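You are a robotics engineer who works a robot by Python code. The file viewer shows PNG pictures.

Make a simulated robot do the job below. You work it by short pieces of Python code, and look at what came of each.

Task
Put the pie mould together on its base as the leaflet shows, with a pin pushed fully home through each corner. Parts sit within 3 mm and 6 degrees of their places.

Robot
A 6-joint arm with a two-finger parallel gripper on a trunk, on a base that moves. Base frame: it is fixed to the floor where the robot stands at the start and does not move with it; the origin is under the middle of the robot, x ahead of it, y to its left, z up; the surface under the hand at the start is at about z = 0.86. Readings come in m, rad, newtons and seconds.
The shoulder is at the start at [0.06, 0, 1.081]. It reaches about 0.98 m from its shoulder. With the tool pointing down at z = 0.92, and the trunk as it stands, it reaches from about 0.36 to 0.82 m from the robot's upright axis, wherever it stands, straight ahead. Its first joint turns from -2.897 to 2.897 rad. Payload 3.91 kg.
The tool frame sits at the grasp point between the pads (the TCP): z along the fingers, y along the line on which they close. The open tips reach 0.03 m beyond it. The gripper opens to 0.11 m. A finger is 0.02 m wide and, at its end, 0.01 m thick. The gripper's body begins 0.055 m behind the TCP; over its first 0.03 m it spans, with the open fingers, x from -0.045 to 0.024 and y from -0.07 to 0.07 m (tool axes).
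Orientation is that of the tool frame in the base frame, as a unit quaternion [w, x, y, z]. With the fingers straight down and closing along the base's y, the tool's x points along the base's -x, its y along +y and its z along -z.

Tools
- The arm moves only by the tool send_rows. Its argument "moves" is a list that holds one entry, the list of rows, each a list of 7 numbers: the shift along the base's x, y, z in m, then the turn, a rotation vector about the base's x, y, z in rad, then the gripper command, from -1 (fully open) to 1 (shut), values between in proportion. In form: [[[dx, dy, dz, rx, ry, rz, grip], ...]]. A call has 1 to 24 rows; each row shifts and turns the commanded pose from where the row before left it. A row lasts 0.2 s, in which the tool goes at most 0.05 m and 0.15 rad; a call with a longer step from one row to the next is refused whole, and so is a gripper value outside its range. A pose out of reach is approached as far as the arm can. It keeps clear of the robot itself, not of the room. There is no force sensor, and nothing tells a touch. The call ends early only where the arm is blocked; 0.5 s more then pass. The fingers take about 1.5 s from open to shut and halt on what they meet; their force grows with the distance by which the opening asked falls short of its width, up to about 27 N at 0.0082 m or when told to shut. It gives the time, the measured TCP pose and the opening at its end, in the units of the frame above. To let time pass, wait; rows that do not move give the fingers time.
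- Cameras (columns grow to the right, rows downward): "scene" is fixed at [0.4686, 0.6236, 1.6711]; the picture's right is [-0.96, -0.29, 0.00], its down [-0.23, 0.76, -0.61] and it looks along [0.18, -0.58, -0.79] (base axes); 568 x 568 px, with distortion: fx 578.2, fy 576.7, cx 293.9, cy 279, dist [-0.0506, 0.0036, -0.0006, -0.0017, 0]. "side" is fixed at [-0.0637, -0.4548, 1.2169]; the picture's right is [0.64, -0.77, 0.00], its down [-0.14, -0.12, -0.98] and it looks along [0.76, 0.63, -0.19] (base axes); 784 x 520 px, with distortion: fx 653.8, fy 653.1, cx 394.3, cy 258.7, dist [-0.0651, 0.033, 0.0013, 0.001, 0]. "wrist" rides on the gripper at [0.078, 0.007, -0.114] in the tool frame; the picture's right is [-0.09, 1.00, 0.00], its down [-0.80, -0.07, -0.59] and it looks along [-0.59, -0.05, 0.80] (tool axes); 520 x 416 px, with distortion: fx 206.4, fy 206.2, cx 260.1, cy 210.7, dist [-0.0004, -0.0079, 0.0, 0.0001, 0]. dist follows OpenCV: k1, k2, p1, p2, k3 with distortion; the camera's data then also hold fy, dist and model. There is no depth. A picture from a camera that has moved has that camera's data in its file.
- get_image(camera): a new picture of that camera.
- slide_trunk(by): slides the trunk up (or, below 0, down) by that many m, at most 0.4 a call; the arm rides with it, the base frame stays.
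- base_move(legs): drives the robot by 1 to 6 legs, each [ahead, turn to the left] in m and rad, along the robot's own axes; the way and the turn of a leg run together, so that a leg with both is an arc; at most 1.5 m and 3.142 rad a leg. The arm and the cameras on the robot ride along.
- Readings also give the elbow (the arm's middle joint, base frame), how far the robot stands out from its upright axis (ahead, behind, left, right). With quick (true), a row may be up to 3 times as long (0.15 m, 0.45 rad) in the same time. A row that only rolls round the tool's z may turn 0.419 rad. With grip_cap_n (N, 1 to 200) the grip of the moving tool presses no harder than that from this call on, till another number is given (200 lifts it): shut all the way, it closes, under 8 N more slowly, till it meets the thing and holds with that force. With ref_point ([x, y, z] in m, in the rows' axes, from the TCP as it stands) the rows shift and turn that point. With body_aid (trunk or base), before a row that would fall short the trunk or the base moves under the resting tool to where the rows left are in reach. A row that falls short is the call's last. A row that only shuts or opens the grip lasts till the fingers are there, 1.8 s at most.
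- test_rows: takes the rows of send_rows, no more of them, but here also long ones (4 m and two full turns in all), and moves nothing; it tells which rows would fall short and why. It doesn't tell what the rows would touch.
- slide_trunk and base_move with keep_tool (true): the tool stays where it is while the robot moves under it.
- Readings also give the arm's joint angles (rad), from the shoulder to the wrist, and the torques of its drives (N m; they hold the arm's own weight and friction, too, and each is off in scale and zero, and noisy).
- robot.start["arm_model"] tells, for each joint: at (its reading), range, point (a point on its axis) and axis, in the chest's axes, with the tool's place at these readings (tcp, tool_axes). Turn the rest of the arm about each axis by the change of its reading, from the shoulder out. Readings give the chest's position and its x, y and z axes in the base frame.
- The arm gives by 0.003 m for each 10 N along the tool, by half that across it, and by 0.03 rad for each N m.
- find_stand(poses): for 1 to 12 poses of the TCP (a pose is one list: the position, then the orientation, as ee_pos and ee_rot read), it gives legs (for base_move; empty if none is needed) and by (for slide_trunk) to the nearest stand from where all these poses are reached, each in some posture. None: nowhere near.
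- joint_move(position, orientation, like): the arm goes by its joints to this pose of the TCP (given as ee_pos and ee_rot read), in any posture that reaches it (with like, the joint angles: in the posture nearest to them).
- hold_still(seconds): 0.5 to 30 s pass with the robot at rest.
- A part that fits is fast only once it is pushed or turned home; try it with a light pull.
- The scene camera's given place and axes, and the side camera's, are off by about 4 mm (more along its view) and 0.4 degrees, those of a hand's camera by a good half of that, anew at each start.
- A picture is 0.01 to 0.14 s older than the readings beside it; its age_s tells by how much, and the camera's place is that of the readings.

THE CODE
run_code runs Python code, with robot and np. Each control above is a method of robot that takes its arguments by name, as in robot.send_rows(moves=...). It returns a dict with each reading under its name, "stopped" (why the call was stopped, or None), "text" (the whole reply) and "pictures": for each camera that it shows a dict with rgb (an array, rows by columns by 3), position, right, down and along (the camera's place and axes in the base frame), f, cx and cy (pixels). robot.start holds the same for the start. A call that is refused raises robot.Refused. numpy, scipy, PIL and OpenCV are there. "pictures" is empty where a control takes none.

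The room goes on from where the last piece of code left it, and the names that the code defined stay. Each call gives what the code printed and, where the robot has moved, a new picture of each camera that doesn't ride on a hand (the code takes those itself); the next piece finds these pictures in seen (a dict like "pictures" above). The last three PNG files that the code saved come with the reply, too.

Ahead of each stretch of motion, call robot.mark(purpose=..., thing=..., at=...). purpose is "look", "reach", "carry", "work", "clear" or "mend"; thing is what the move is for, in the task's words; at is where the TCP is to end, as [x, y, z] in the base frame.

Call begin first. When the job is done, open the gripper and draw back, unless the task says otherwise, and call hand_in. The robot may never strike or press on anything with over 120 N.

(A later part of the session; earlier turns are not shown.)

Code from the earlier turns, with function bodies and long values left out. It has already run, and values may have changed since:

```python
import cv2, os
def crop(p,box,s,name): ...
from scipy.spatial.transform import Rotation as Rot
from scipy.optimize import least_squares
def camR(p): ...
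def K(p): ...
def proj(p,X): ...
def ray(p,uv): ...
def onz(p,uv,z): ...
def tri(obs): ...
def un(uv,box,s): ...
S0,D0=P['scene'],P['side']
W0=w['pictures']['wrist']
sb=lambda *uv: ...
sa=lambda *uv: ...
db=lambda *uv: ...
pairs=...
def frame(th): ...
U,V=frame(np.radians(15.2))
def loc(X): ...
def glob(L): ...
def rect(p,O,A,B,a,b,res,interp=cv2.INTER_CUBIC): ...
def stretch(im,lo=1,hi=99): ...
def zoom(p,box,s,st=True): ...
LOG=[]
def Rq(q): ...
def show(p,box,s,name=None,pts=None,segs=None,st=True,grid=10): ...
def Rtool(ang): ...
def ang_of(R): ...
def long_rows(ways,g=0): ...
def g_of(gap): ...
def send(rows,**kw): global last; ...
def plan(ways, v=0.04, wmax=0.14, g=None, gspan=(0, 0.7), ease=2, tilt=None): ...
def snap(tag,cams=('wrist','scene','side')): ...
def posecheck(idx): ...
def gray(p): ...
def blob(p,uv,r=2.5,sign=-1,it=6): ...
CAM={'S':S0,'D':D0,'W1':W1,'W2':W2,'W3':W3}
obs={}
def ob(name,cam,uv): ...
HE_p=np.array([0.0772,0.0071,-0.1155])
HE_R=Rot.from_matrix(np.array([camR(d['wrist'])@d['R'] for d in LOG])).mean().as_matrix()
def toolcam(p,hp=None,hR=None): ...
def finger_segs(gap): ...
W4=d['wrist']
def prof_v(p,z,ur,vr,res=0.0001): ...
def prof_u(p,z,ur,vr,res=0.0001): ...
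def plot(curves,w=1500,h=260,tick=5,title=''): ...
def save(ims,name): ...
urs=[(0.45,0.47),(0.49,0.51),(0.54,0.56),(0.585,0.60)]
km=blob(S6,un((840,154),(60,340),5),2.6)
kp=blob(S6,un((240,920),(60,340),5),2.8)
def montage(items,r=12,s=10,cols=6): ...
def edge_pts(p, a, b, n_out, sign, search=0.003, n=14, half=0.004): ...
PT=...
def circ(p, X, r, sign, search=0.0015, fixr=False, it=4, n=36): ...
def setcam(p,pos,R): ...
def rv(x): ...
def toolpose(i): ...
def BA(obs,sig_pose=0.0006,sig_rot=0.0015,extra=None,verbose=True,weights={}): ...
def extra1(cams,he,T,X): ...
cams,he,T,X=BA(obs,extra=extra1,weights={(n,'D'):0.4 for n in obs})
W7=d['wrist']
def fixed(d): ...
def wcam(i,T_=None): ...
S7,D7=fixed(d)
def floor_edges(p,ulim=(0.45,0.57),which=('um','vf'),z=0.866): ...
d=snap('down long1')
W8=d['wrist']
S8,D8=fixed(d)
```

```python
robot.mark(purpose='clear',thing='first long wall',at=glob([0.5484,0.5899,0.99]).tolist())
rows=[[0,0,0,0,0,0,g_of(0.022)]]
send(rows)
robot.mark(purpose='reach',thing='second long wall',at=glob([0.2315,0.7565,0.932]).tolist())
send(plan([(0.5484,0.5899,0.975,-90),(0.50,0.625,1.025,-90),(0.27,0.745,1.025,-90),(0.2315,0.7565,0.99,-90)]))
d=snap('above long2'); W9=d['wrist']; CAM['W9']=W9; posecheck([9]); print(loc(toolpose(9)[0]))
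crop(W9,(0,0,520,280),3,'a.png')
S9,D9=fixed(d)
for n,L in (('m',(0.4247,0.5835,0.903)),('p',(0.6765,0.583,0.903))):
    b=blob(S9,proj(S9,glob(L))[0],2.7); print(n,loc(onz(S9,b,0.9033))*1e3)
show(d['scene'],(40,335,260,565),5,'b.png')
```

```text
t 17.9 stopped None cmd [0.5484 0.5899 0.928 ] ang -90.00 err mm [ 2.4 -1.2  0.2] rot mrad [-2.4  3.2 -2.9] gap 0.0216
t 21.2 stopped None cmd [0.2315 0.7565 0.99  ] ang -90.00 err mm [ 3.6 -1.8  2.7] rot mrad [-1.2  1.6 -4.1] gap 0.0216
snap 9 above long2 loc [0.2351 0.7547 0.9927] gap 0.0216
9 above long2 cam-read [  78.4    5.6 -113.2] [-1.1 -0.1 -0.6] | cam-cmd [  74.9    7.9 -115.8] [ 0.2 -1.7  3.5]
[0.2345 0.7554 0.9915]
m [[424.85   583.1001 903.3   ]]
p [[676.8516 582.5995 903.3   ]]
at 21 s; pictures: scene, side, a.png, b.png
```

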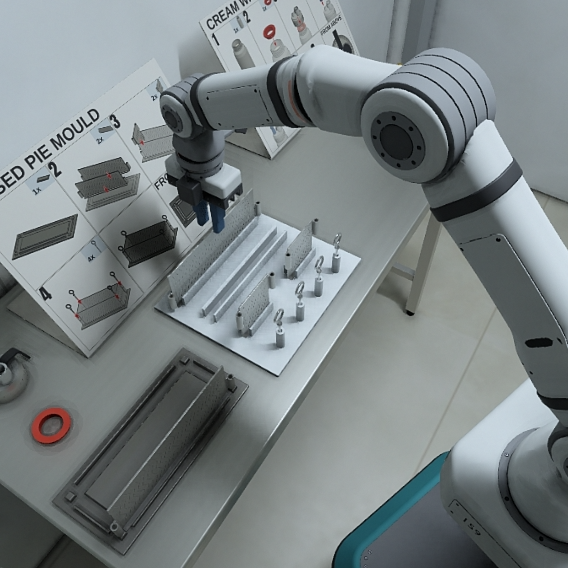

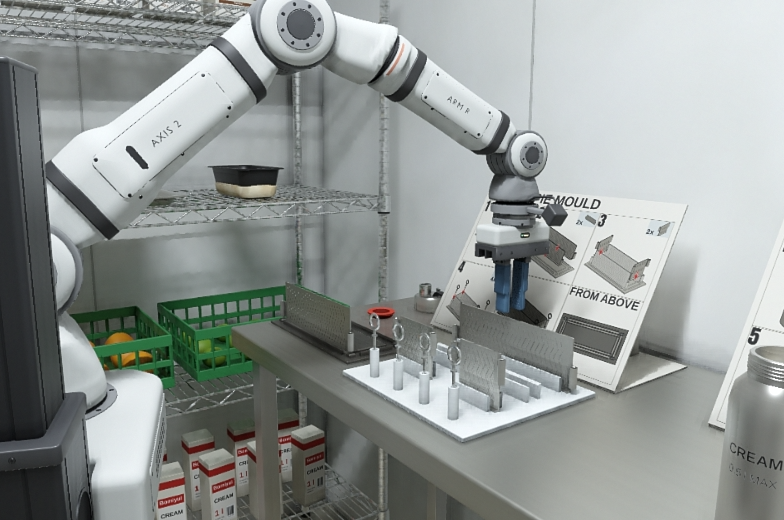

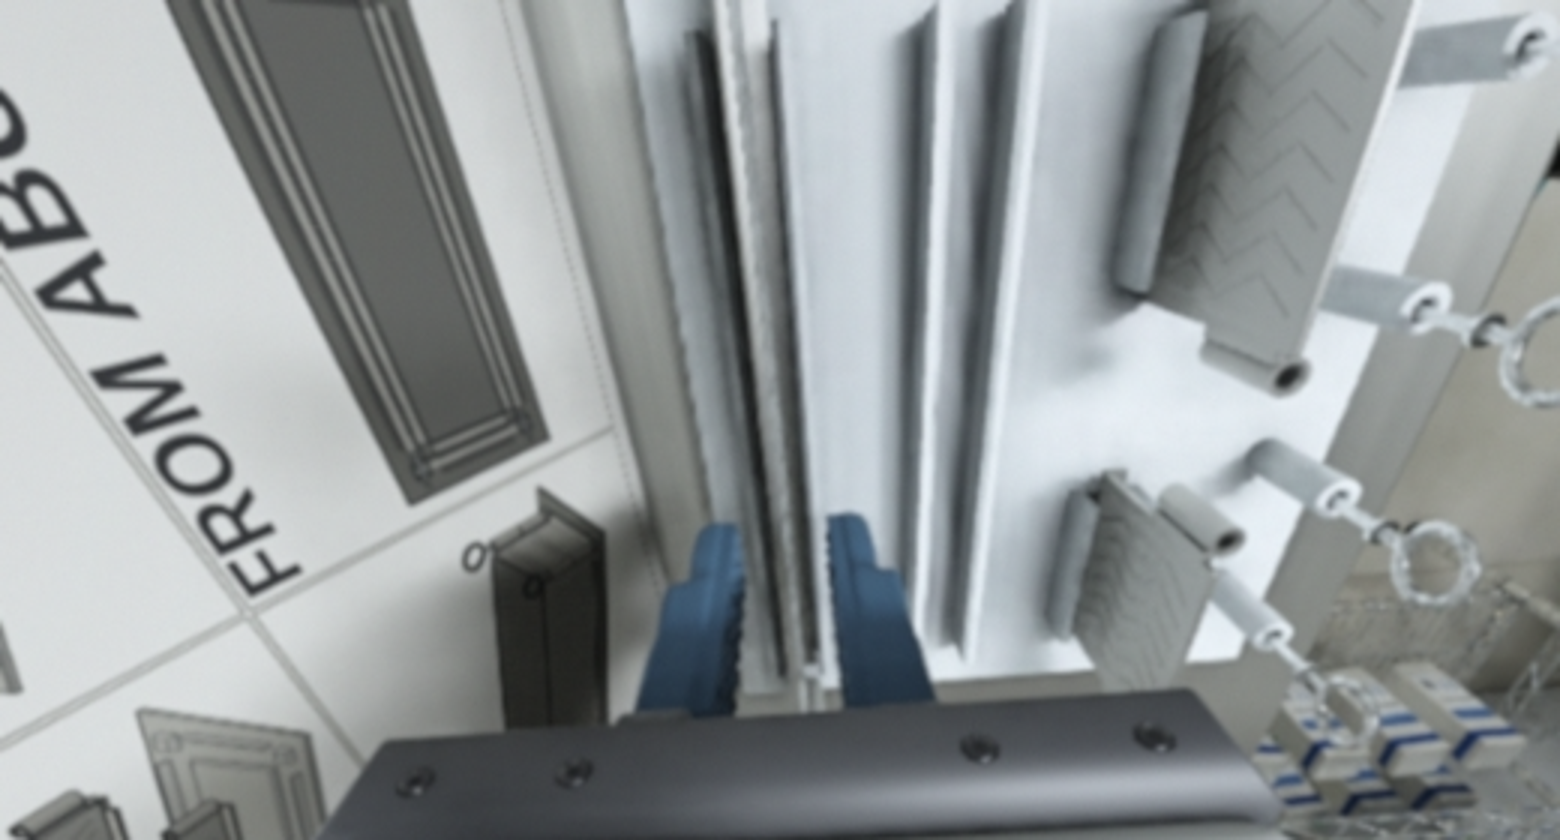

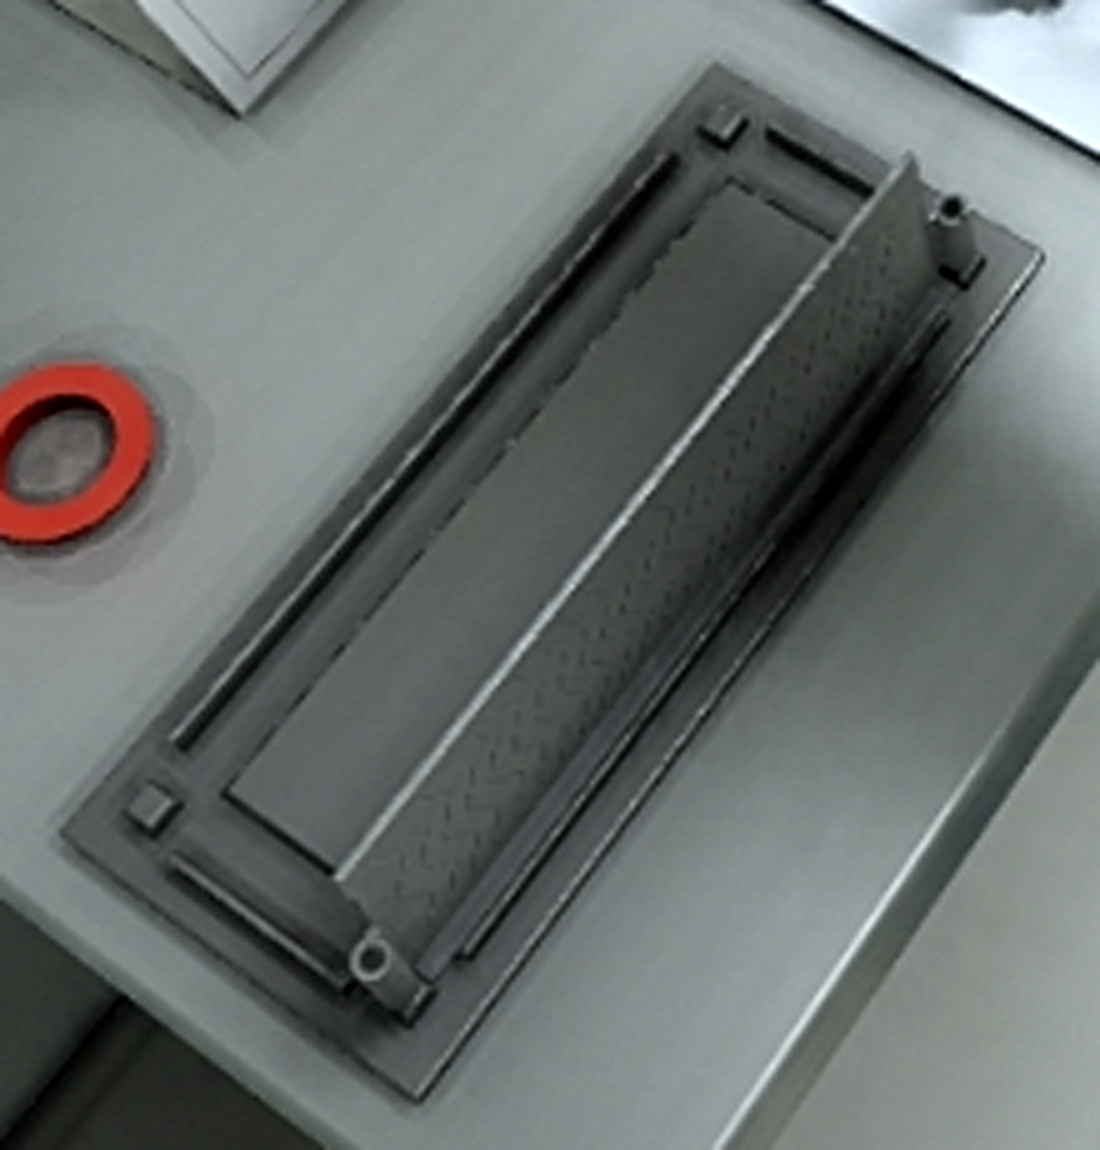

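```python
EX,EY,EZ=np.eye(3)
def tprof(p,z,xr,yr=(-0.015,0.015),he_=None):
    h=he if he_ is None else he_
    im=rect(toolcam(p,*h),[0,0,z],EY,EX,yr,xr,0.00005).astype(float).mean(2); return np.arange(yr[0],yr[1],0.00005)[:im.shape[1]]*1e3,im.mean(0)
xs=[(0.08,0.09),(0.06,0.07),(0.04,0.05),(0.02,0.03)]
print(he)
save([plot([tprof(W7,-0.0145,x) for x in xs],tick=1,title='W7 top'),plot([tprof(W7,0.0635,x) for x in xs],tick=1,title='W7 foot'),
      plot([tprof(W9,0.0455,x) for x in xs],tick=1,title='W9 top'),plot([tprof(W4,-0.0145,x) for x in xs],tick=1,title='W4 top')],'a.png')
```

```text
(array([ 0.0795,  0.0081, -0.1163]), array([[-0.0882,  0.9961, -0.0032],
       [-0.7994, -0.0727, -0.5964],
       [-0.5943, -0.0501,  0.8026]]))
at 21 s; pictures: a.png
```

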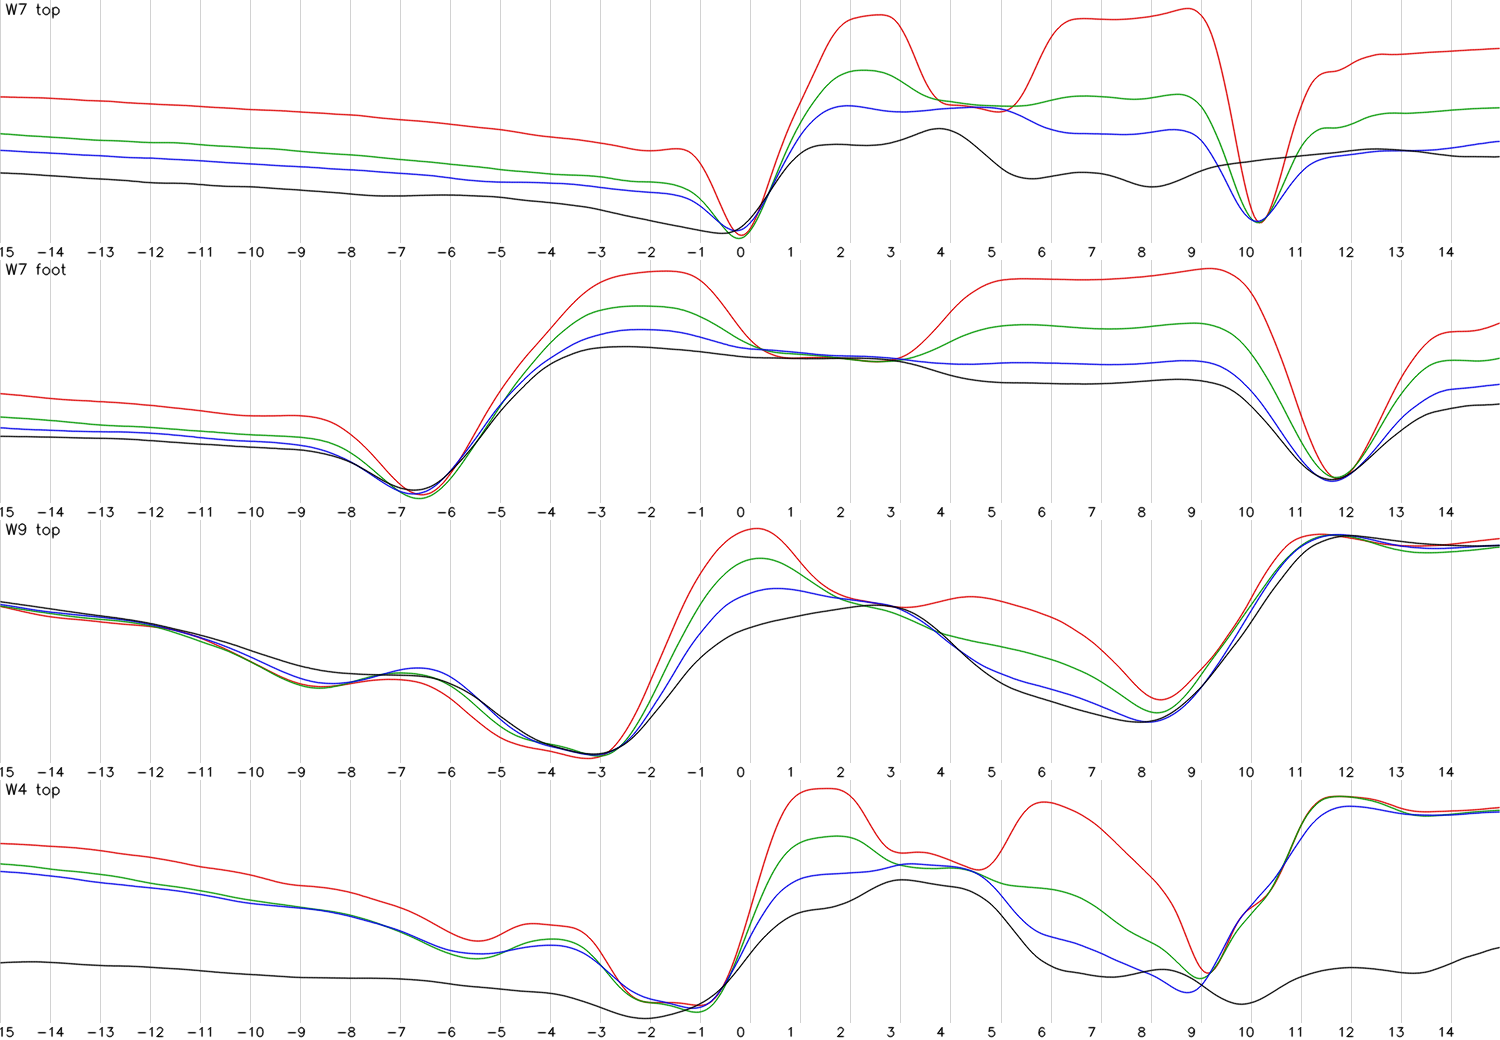

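```python
send(plan([(0.2308,0.7587,0.968,-90),(0.2305,0.7587,0.932,-90)],v=0.03,g=g_of(0.016),gspan=(0.2,1),ease=1))
d=snap('astride long2'); W10=d['wrist']; CAM['W10']=W10; posecheck([10]); print(loc(toolpose(10)[0]))
save([plot([tprof(W10,-0.0145,x) for x in xs],tick=1,title='W10 top')],'a.png')
```

```text
t 22.3 stopped None cmd [0.2305 0.7587 0.932 ] ang -90.00 err mm [ 2.7 -0.5  2.2] rot mrad [-1.2  1.6 -4.1] gap 0.0156
snap 10 astride long2 loc [0.2332 0.7582 0.9342] gap 0.0156
10 astride long2 cam-read [  79.     7.  -113.9] [-2.   0.5  0.7] | cam-cmd [  76.4    7.9 -116. ] [-0.8 -1.1  4.8]
[0.2323 0.7582 0.9334]
at 22 s; pictures: scene, side, a.png
```

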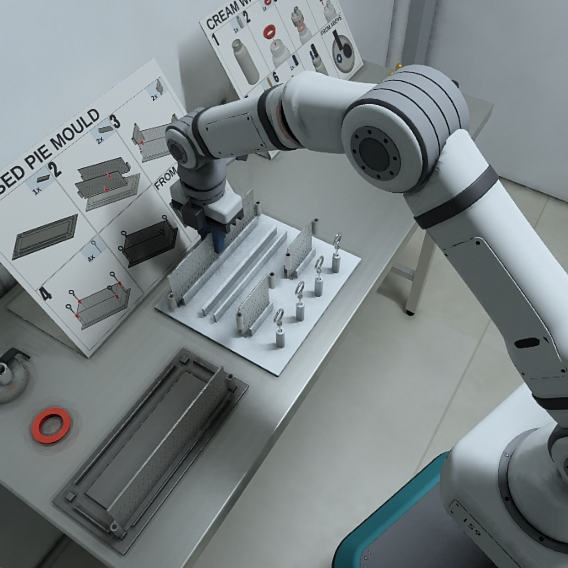

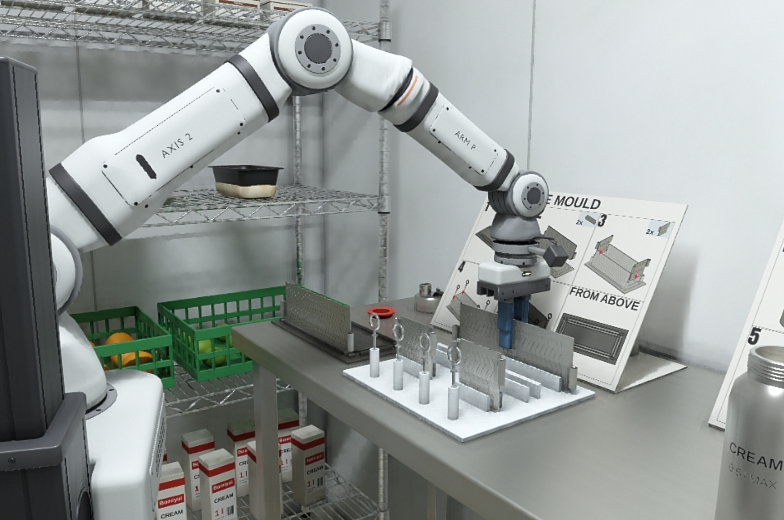

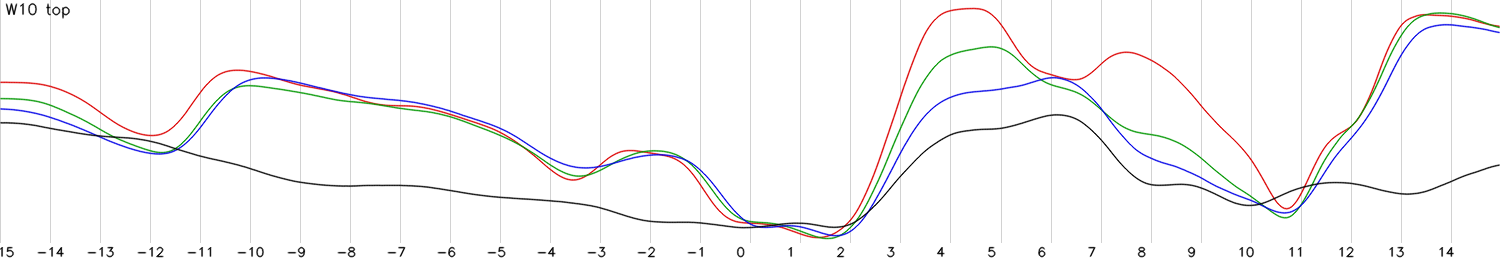

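```python
send([list(glob([-0.0005,-0.0016,-0.001]))+[0,0,0,g_of(0.010)],[0,0,0,0,0,0,1.0]])
d=snap('grip long2'); W11=d['wrist']; CAM['W11']=W11; posecheck([11]); print(loc(toolpose(11)[0]),d['tau'])
save([plot([tprof(W11,-0.0145,x) for x in xs],tick=1,title='W11 top'),plot([tprof(W11,0.0635,x) for x in xs],tick=1,title='W11 foot')],'a.png')
crop(W11,(0,0,520,280),3,'b.png')
```

```text
t 23.0 stopped None cmd [0.23   0.7571 0.931 ] ang -90.00 err mm [ 1.  -1.1  1.3] rot mrad [-1.2  1.6 -1.3] gap 0.0029
snap 11 grip long2 loc [0.231  0.756  0.9323] gap 0.0029
11 grip long2 cam-read [  77.8    6.7 -115.2] [-1.7 -2.1  0. ] | cam-cmd [  76.9    8.  -116.4] [-0.5 -3.7  1.3]
[0.2308 0.7562 0.9322] [0.19, -23.06, -0.32, -7.9, 0.12, -0.06, 0.04]
at 23 s; pictures: scene, side, a.png, b.png
```

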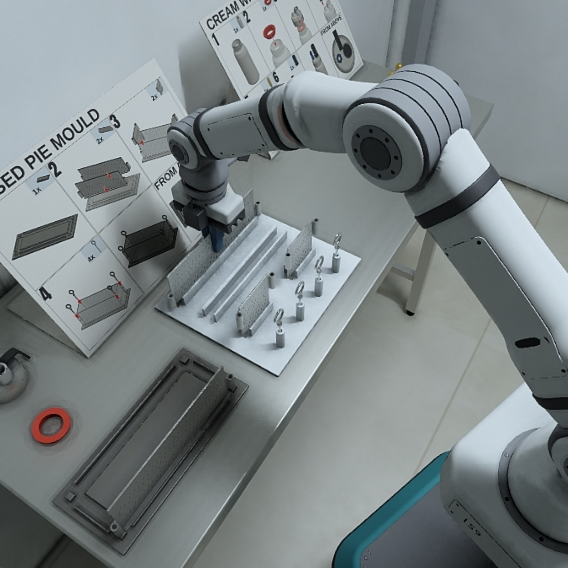

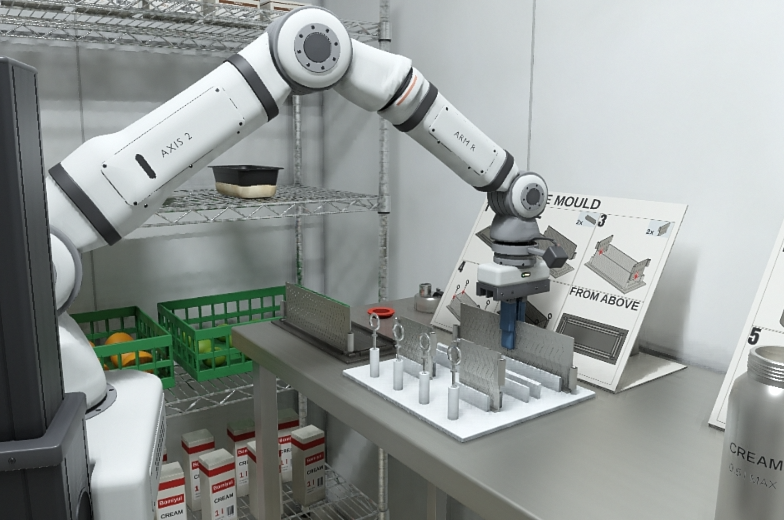

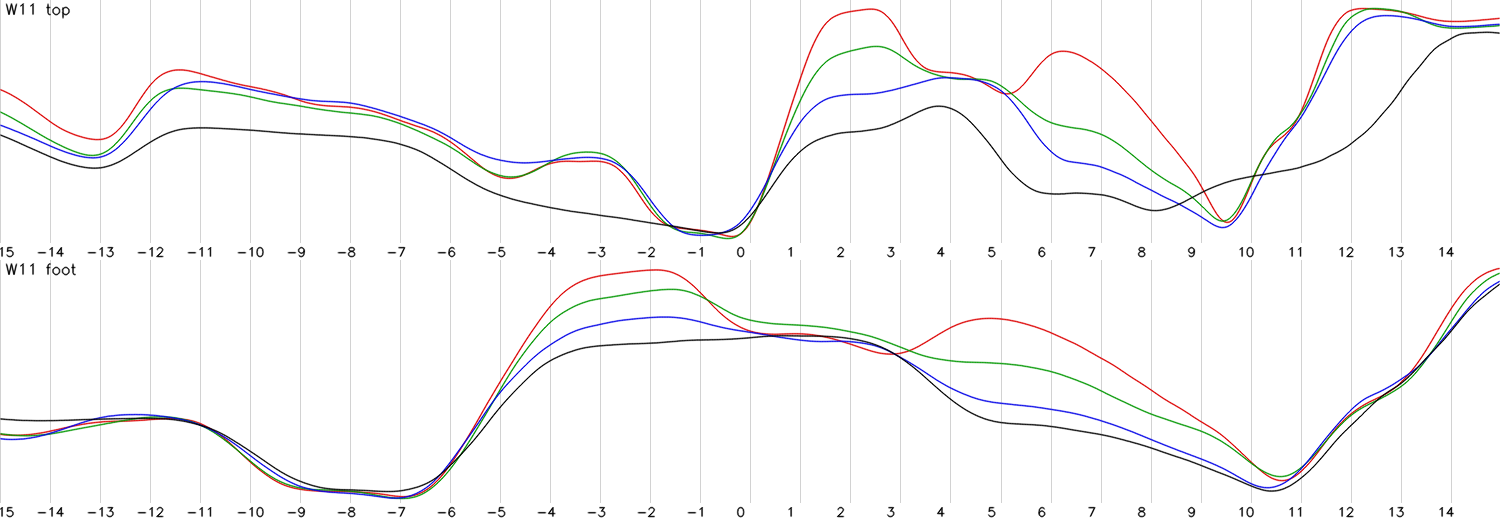

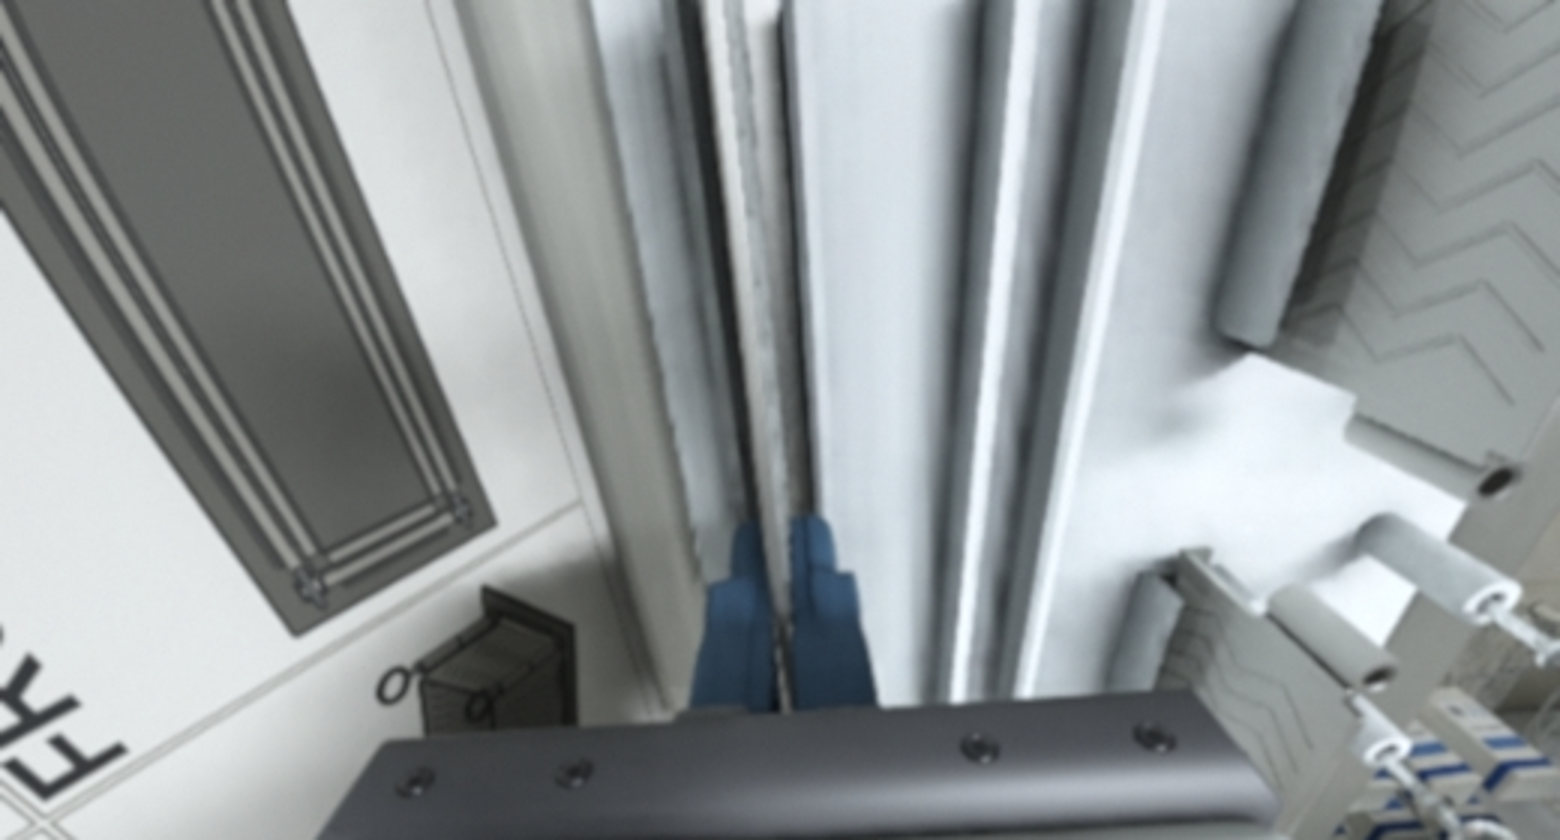

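```python
robot.mark(purpose='carry',thing='second long wall',at=glob([0.5514,0.673,0.928]).tolist())
rows=plan([(0.230,0.7571,0.975,-90),(0.245,0.742,1.04,-86),(0.39,0.685,1.055,0),(0.54,0.673,1.035,86),(0.5514,0.6735,1.0,90),(0.5514,0.6735,0.95,90)],wmax=0.145)
print(len(rows), robot.test_rows(moves=[rows[:24]])['text'])
send(rows)
d=snap('hover long2'); W12=d['wrist']; CAM['W12']=W12; posecheck([12]); print(loc(toolpose(12)[0]),d['tau'])
crop(W12,(0,0,520,280),3,'a.png')
show(d['scene'],(30,320,250,560),5,'b.png'); show(d['side'],(250,230,450,380),6,'c.png')
```

```text
28 every row is in reach
t 28.4 stopped None cmd [0.5255 0.6732 1.0399] ang 79.67 err mm [ 0.5 -1.2  0.7] rot mrad [2.3 3.8 1.5] gap 0.0028
t 29.7 stopped None cmd [0.5514 0.6735 0.95  ] ang 90.00 err mm [ 1.  -2.8 -0.9] rot mrad [-2.  -4.   3.1] gap 0.0028
snap 12 hover long2 loc [0.5524 0.6707 0.9491] gap 0.0028
12 hover long2 cam-read [  79.     7.4 -116. ] [-2.2  0.5  0.1] | cam-cmd [  80.5    4.1 -114.8] [-4.2 -3.5 -3. ]
[0.5534 0.6709 0.9493] [-0.09, -22.14, -0.56, -7.92, 0.12, -0.07, -0.06]
at 30 s; pictures: scene, side, a.png, b.png, c.png
```

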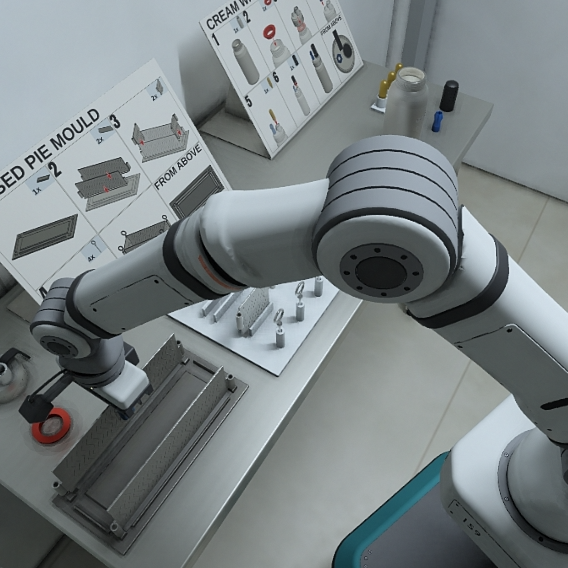

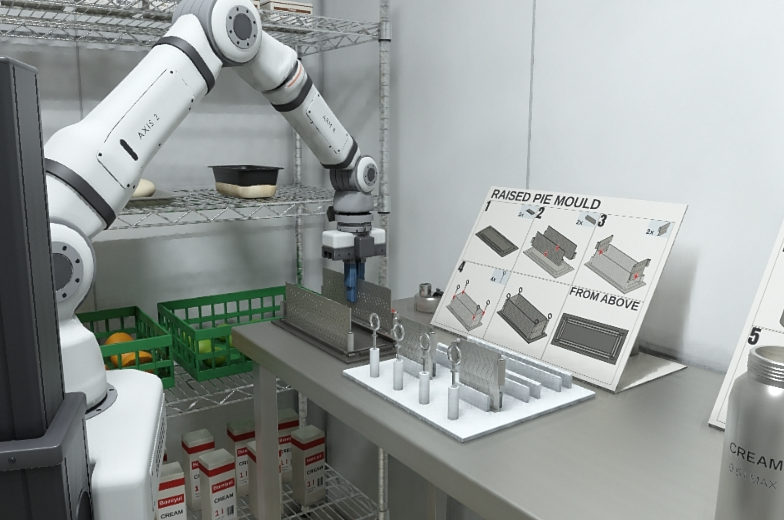

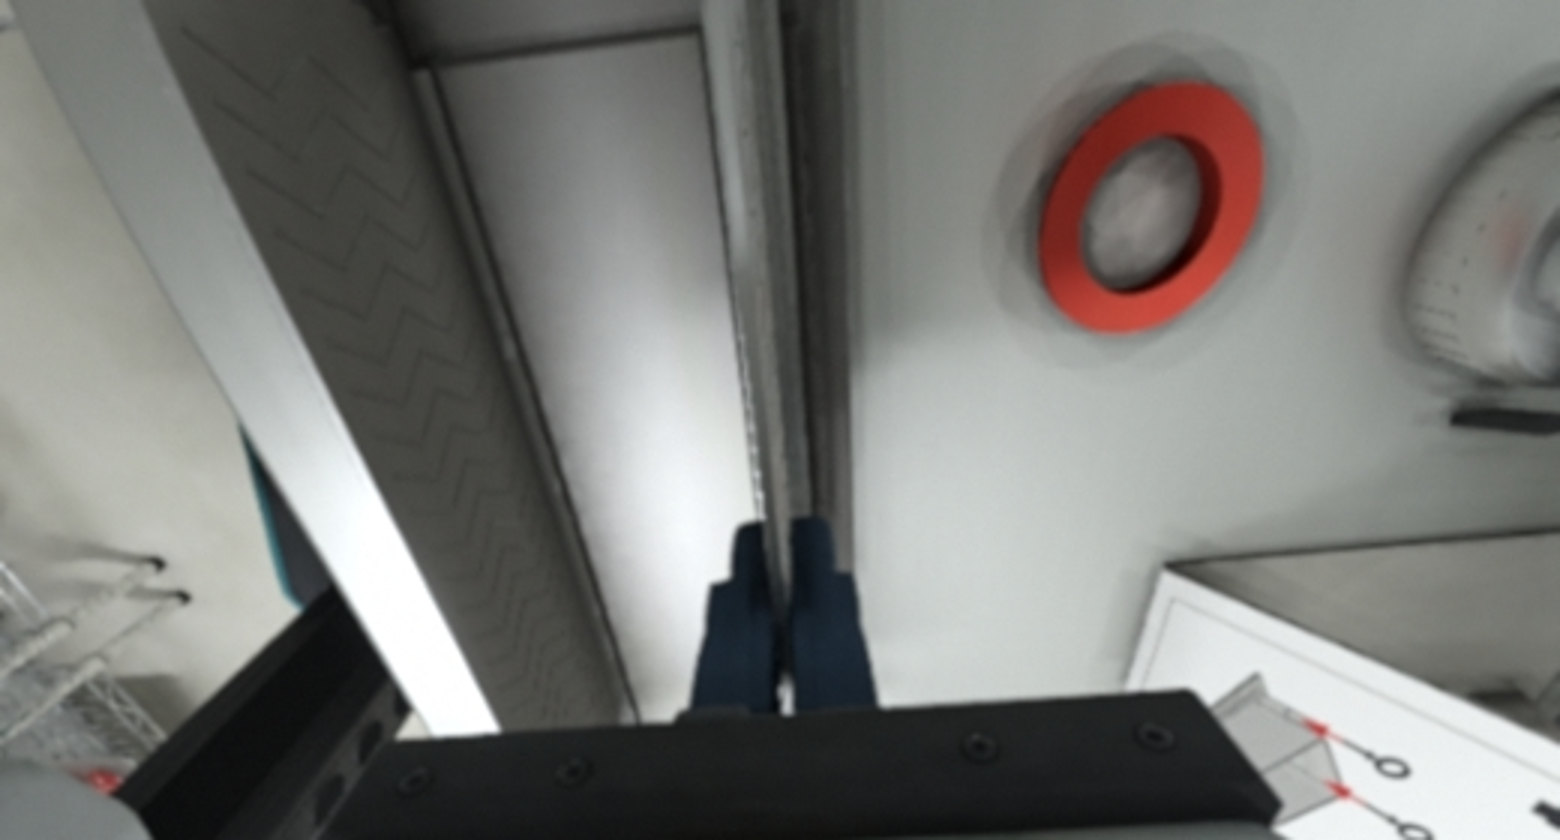

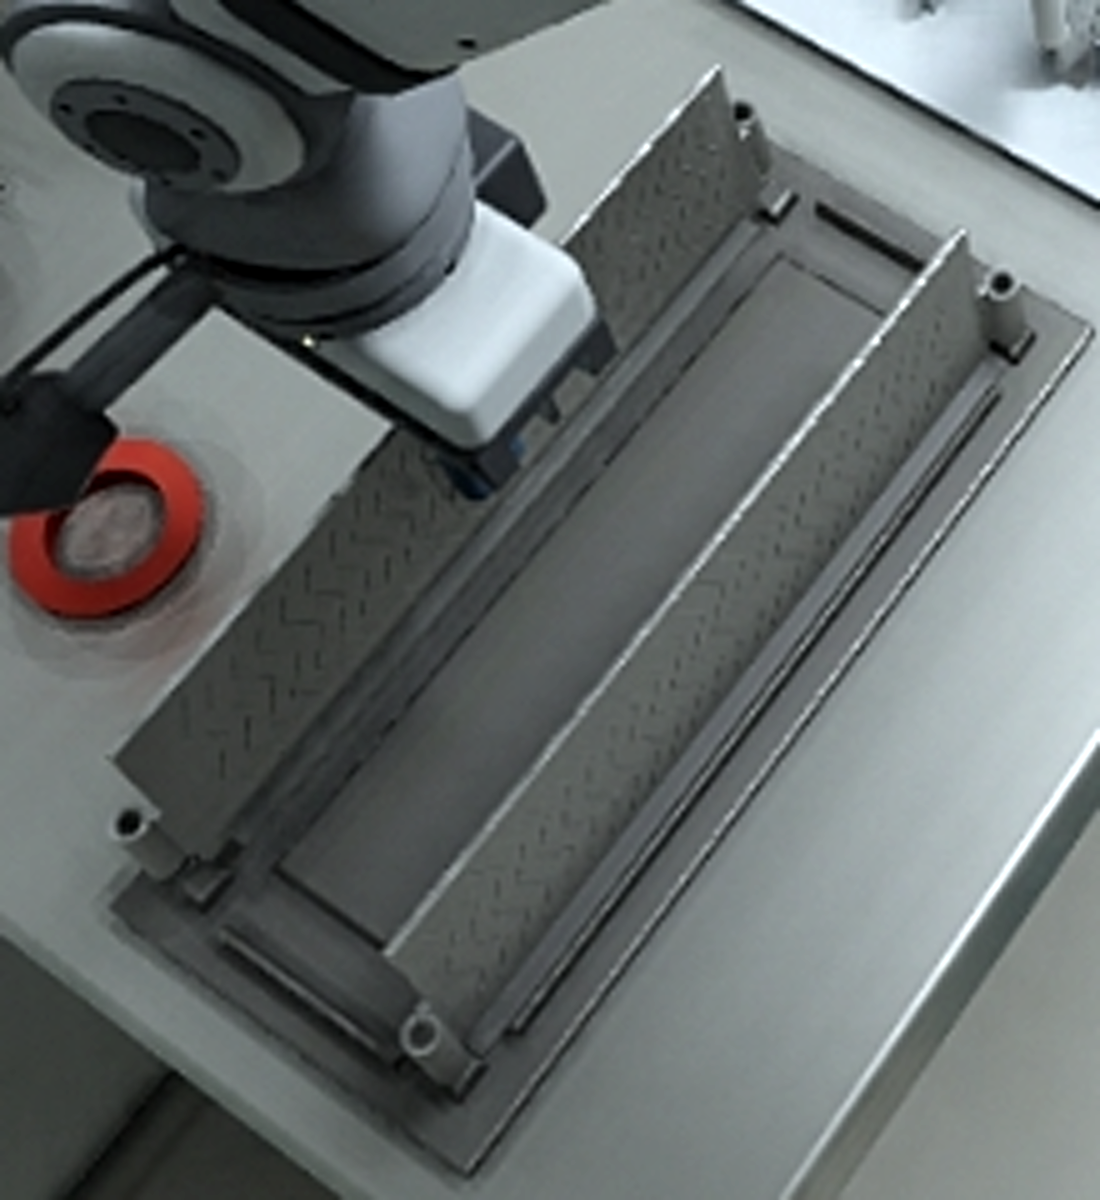

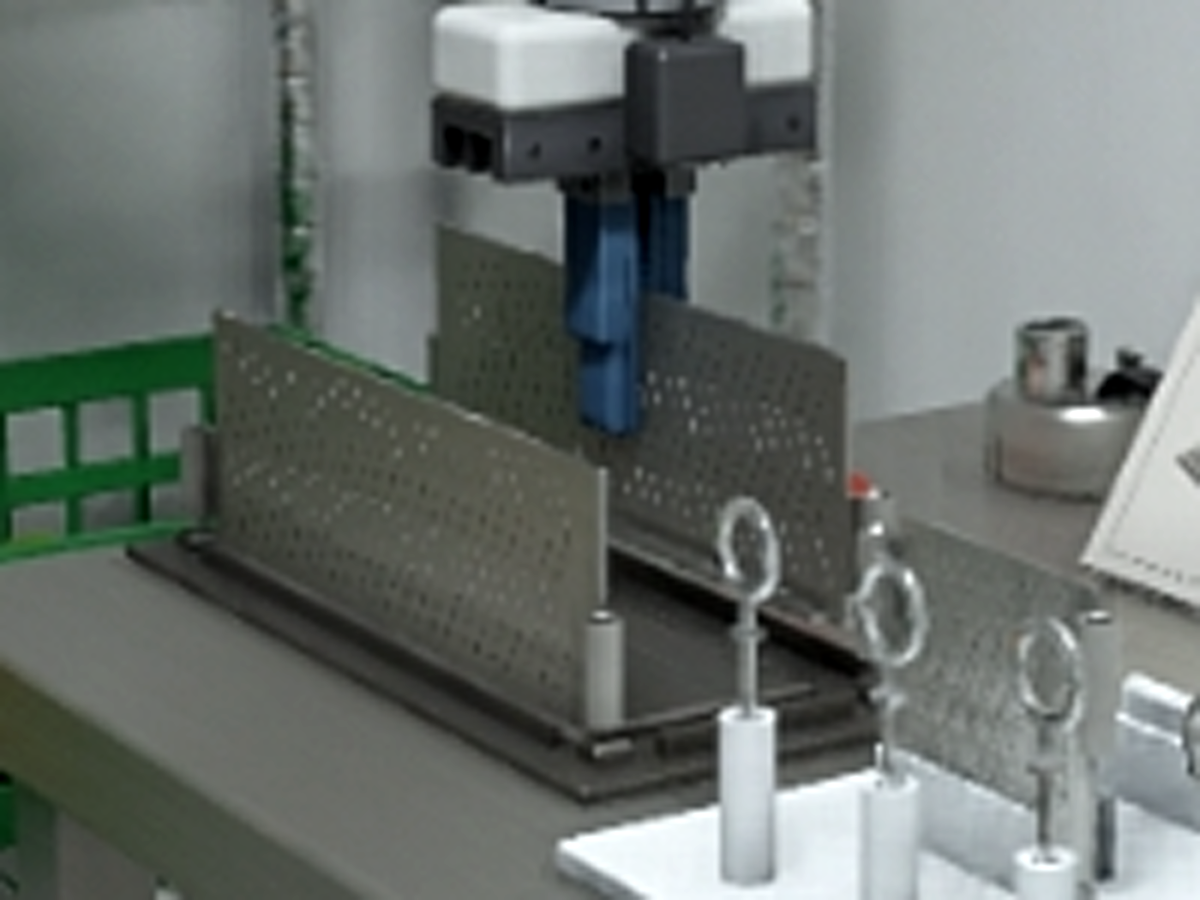

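```python
S12,D12=fixed(LOG[12])
for uv in ((742,112),(129,822)):
    b=blob(S12,un(uv,(30,320),5),2.6); print(loc(onz(S12,b,0.9236))*1e3)
for a,b in [((717,66),(845,358)),((112,762),(441,225)),((962,231),(602,467)),((386,955),(219,312))]:
    Xx,e=tri([(S12,un(a,(30,320),5)),(D12,un(b,(250,230),6))]); print(loc(Xx)*1e3,e)
urs2=[(0.63,0.65),(0.59,0.61),(0.55,0.57)]
p=wcam(12); print(loc(p['position']))
save([plot([prof_v(p,0.866,ur,(0.575,0.715)) for ur in urs2],title='z floor'),plot([prof_v(p,0.866,ur,(0.655,0.705)) for ur in urs2],tick=1,title='z floor'),plot([prof_v(p,0.8855,ur,(0.655,0.705)) for ur in urs2],tick=1,title='foot'),
      plot([prof_u(p,0.866,(0.645,0.68),vr) for vr in [(0.61,0.62),(0.63,0.64),(0.65,0.66)]],tick=1,title='u')],'a.png')
show(W12,(110,0,310,100),7,'b.png')
```

```text
[[427.5793 674.5926 923.6   ]]
[[679.3378 673.5953 923.6   ]]
[434.6955 669.863  962.4291] [array([0.1, 0.2]), array([ 0.2, -0.1])]
[672.5248 670.1652 960.2453] [array([-0.3, -0.6]), array([-0.4,  0.2])]
[432.5766 587.5916 942.9887] [array([-0.2, -0.4]), array([-0.3,  0.2])]
[669.6325 587.9176 941.8965] [array([-0.2, -0.3]), array([-0.2,  0.1])]
[0.6333 0.6785 1.0653]
at 30 s; pictures: a.png, b.png
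```

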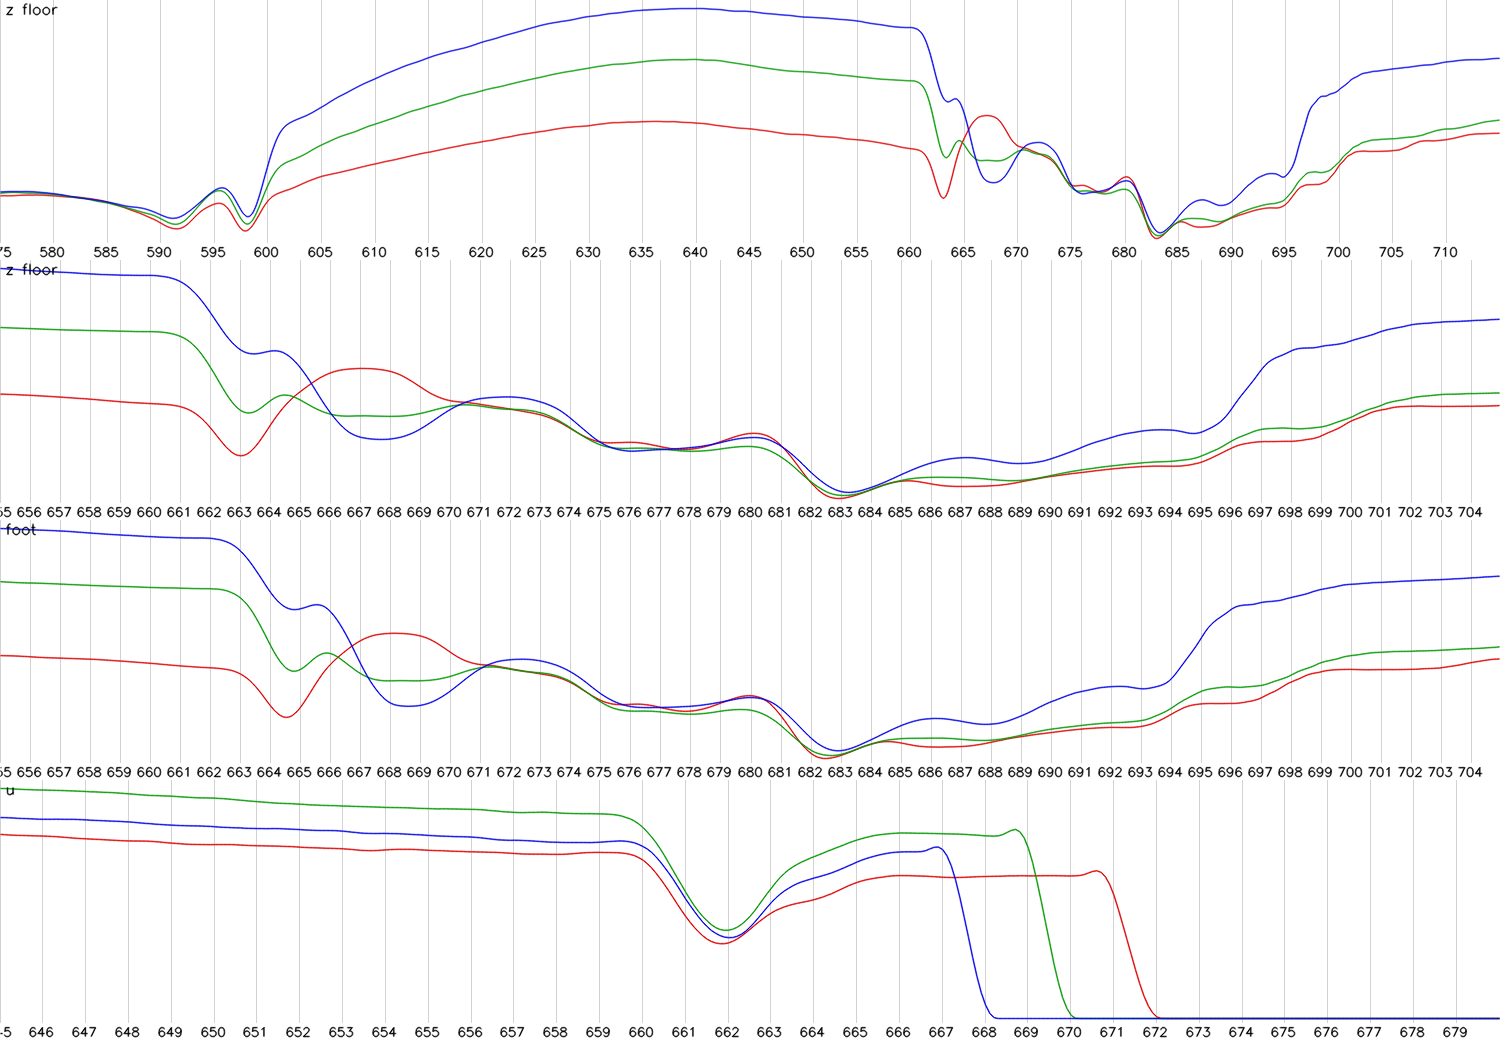

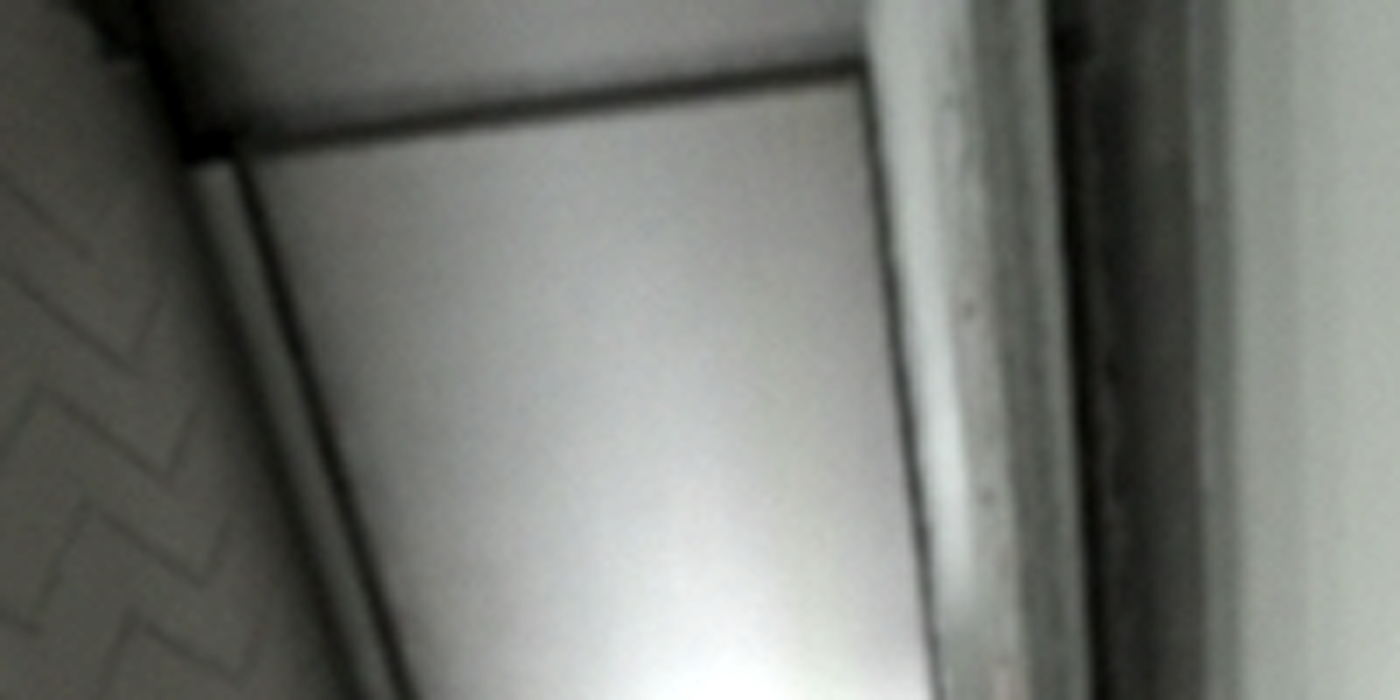

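```python
send(plan([(0.5488,0.6733,0.9375,90)],v=0.010,ease=1))
d=snap('low long2'); W13=d['wrist']; CAM['W13']=W13; posecheck([13]); print(loc(toolpose(13)[0]),d['tau'])
S13,D13=fixed(d); zk=0.9225+toolpose(13)[0][2]-0.9493
for L in ((0.425,0.675,zk),(0.677,0.674,zk)):
    b=blob(S13,proj(S13,glob(L))[0],2.6); print(loc(onz(S13,b,zk))*1e3)
p=wcam(13)
save([plot([prof_v(p,0.866,ur,(0.575,0.715)) for ur in urs2],title='z floor'),plot([prof_v(p,0.866,ur,(0.655,0.705)) for ur in urs2],tick=1,title='z floor'),
      plot([prof_u(p,0.866,(0.645,0.68),vr) for vr in [(0.61,0.62),(0.63,0.64),(0.65,0.66)]],tick=1,title='u')],'a.png')
show(W13,(110,0,310,100),7,'b.png')
```

```text
t 30.6 stopped None cmd [0.5488 0.6733 0.9375] ang 90.00 err mm [ 0.7 -2.  -0.2] rot mrad [ 0.8 -4.4  3.1] gap 0.0028
snap 13 low long2 loc [0.5495 0.6713 0.9373] gap 0.0028
13 low long2 cam-read [  76.8    7.9 -114.4] [-2.3  0.1 -1.8] | cam-cmd [  78.1    5.8 -113.9] [-1.4 -4.3 -4.8]
[0.5494 0.6718 0.9367] [0.14, -22.45, -0.24, -7.82, 0.13, -0.01, -0.07]
[[423.2754 676.6888 909.9399]]
[[676.1304 675.5529 909.9399]]
at 31 s; pictures: scene, side, a.png, b.png
```

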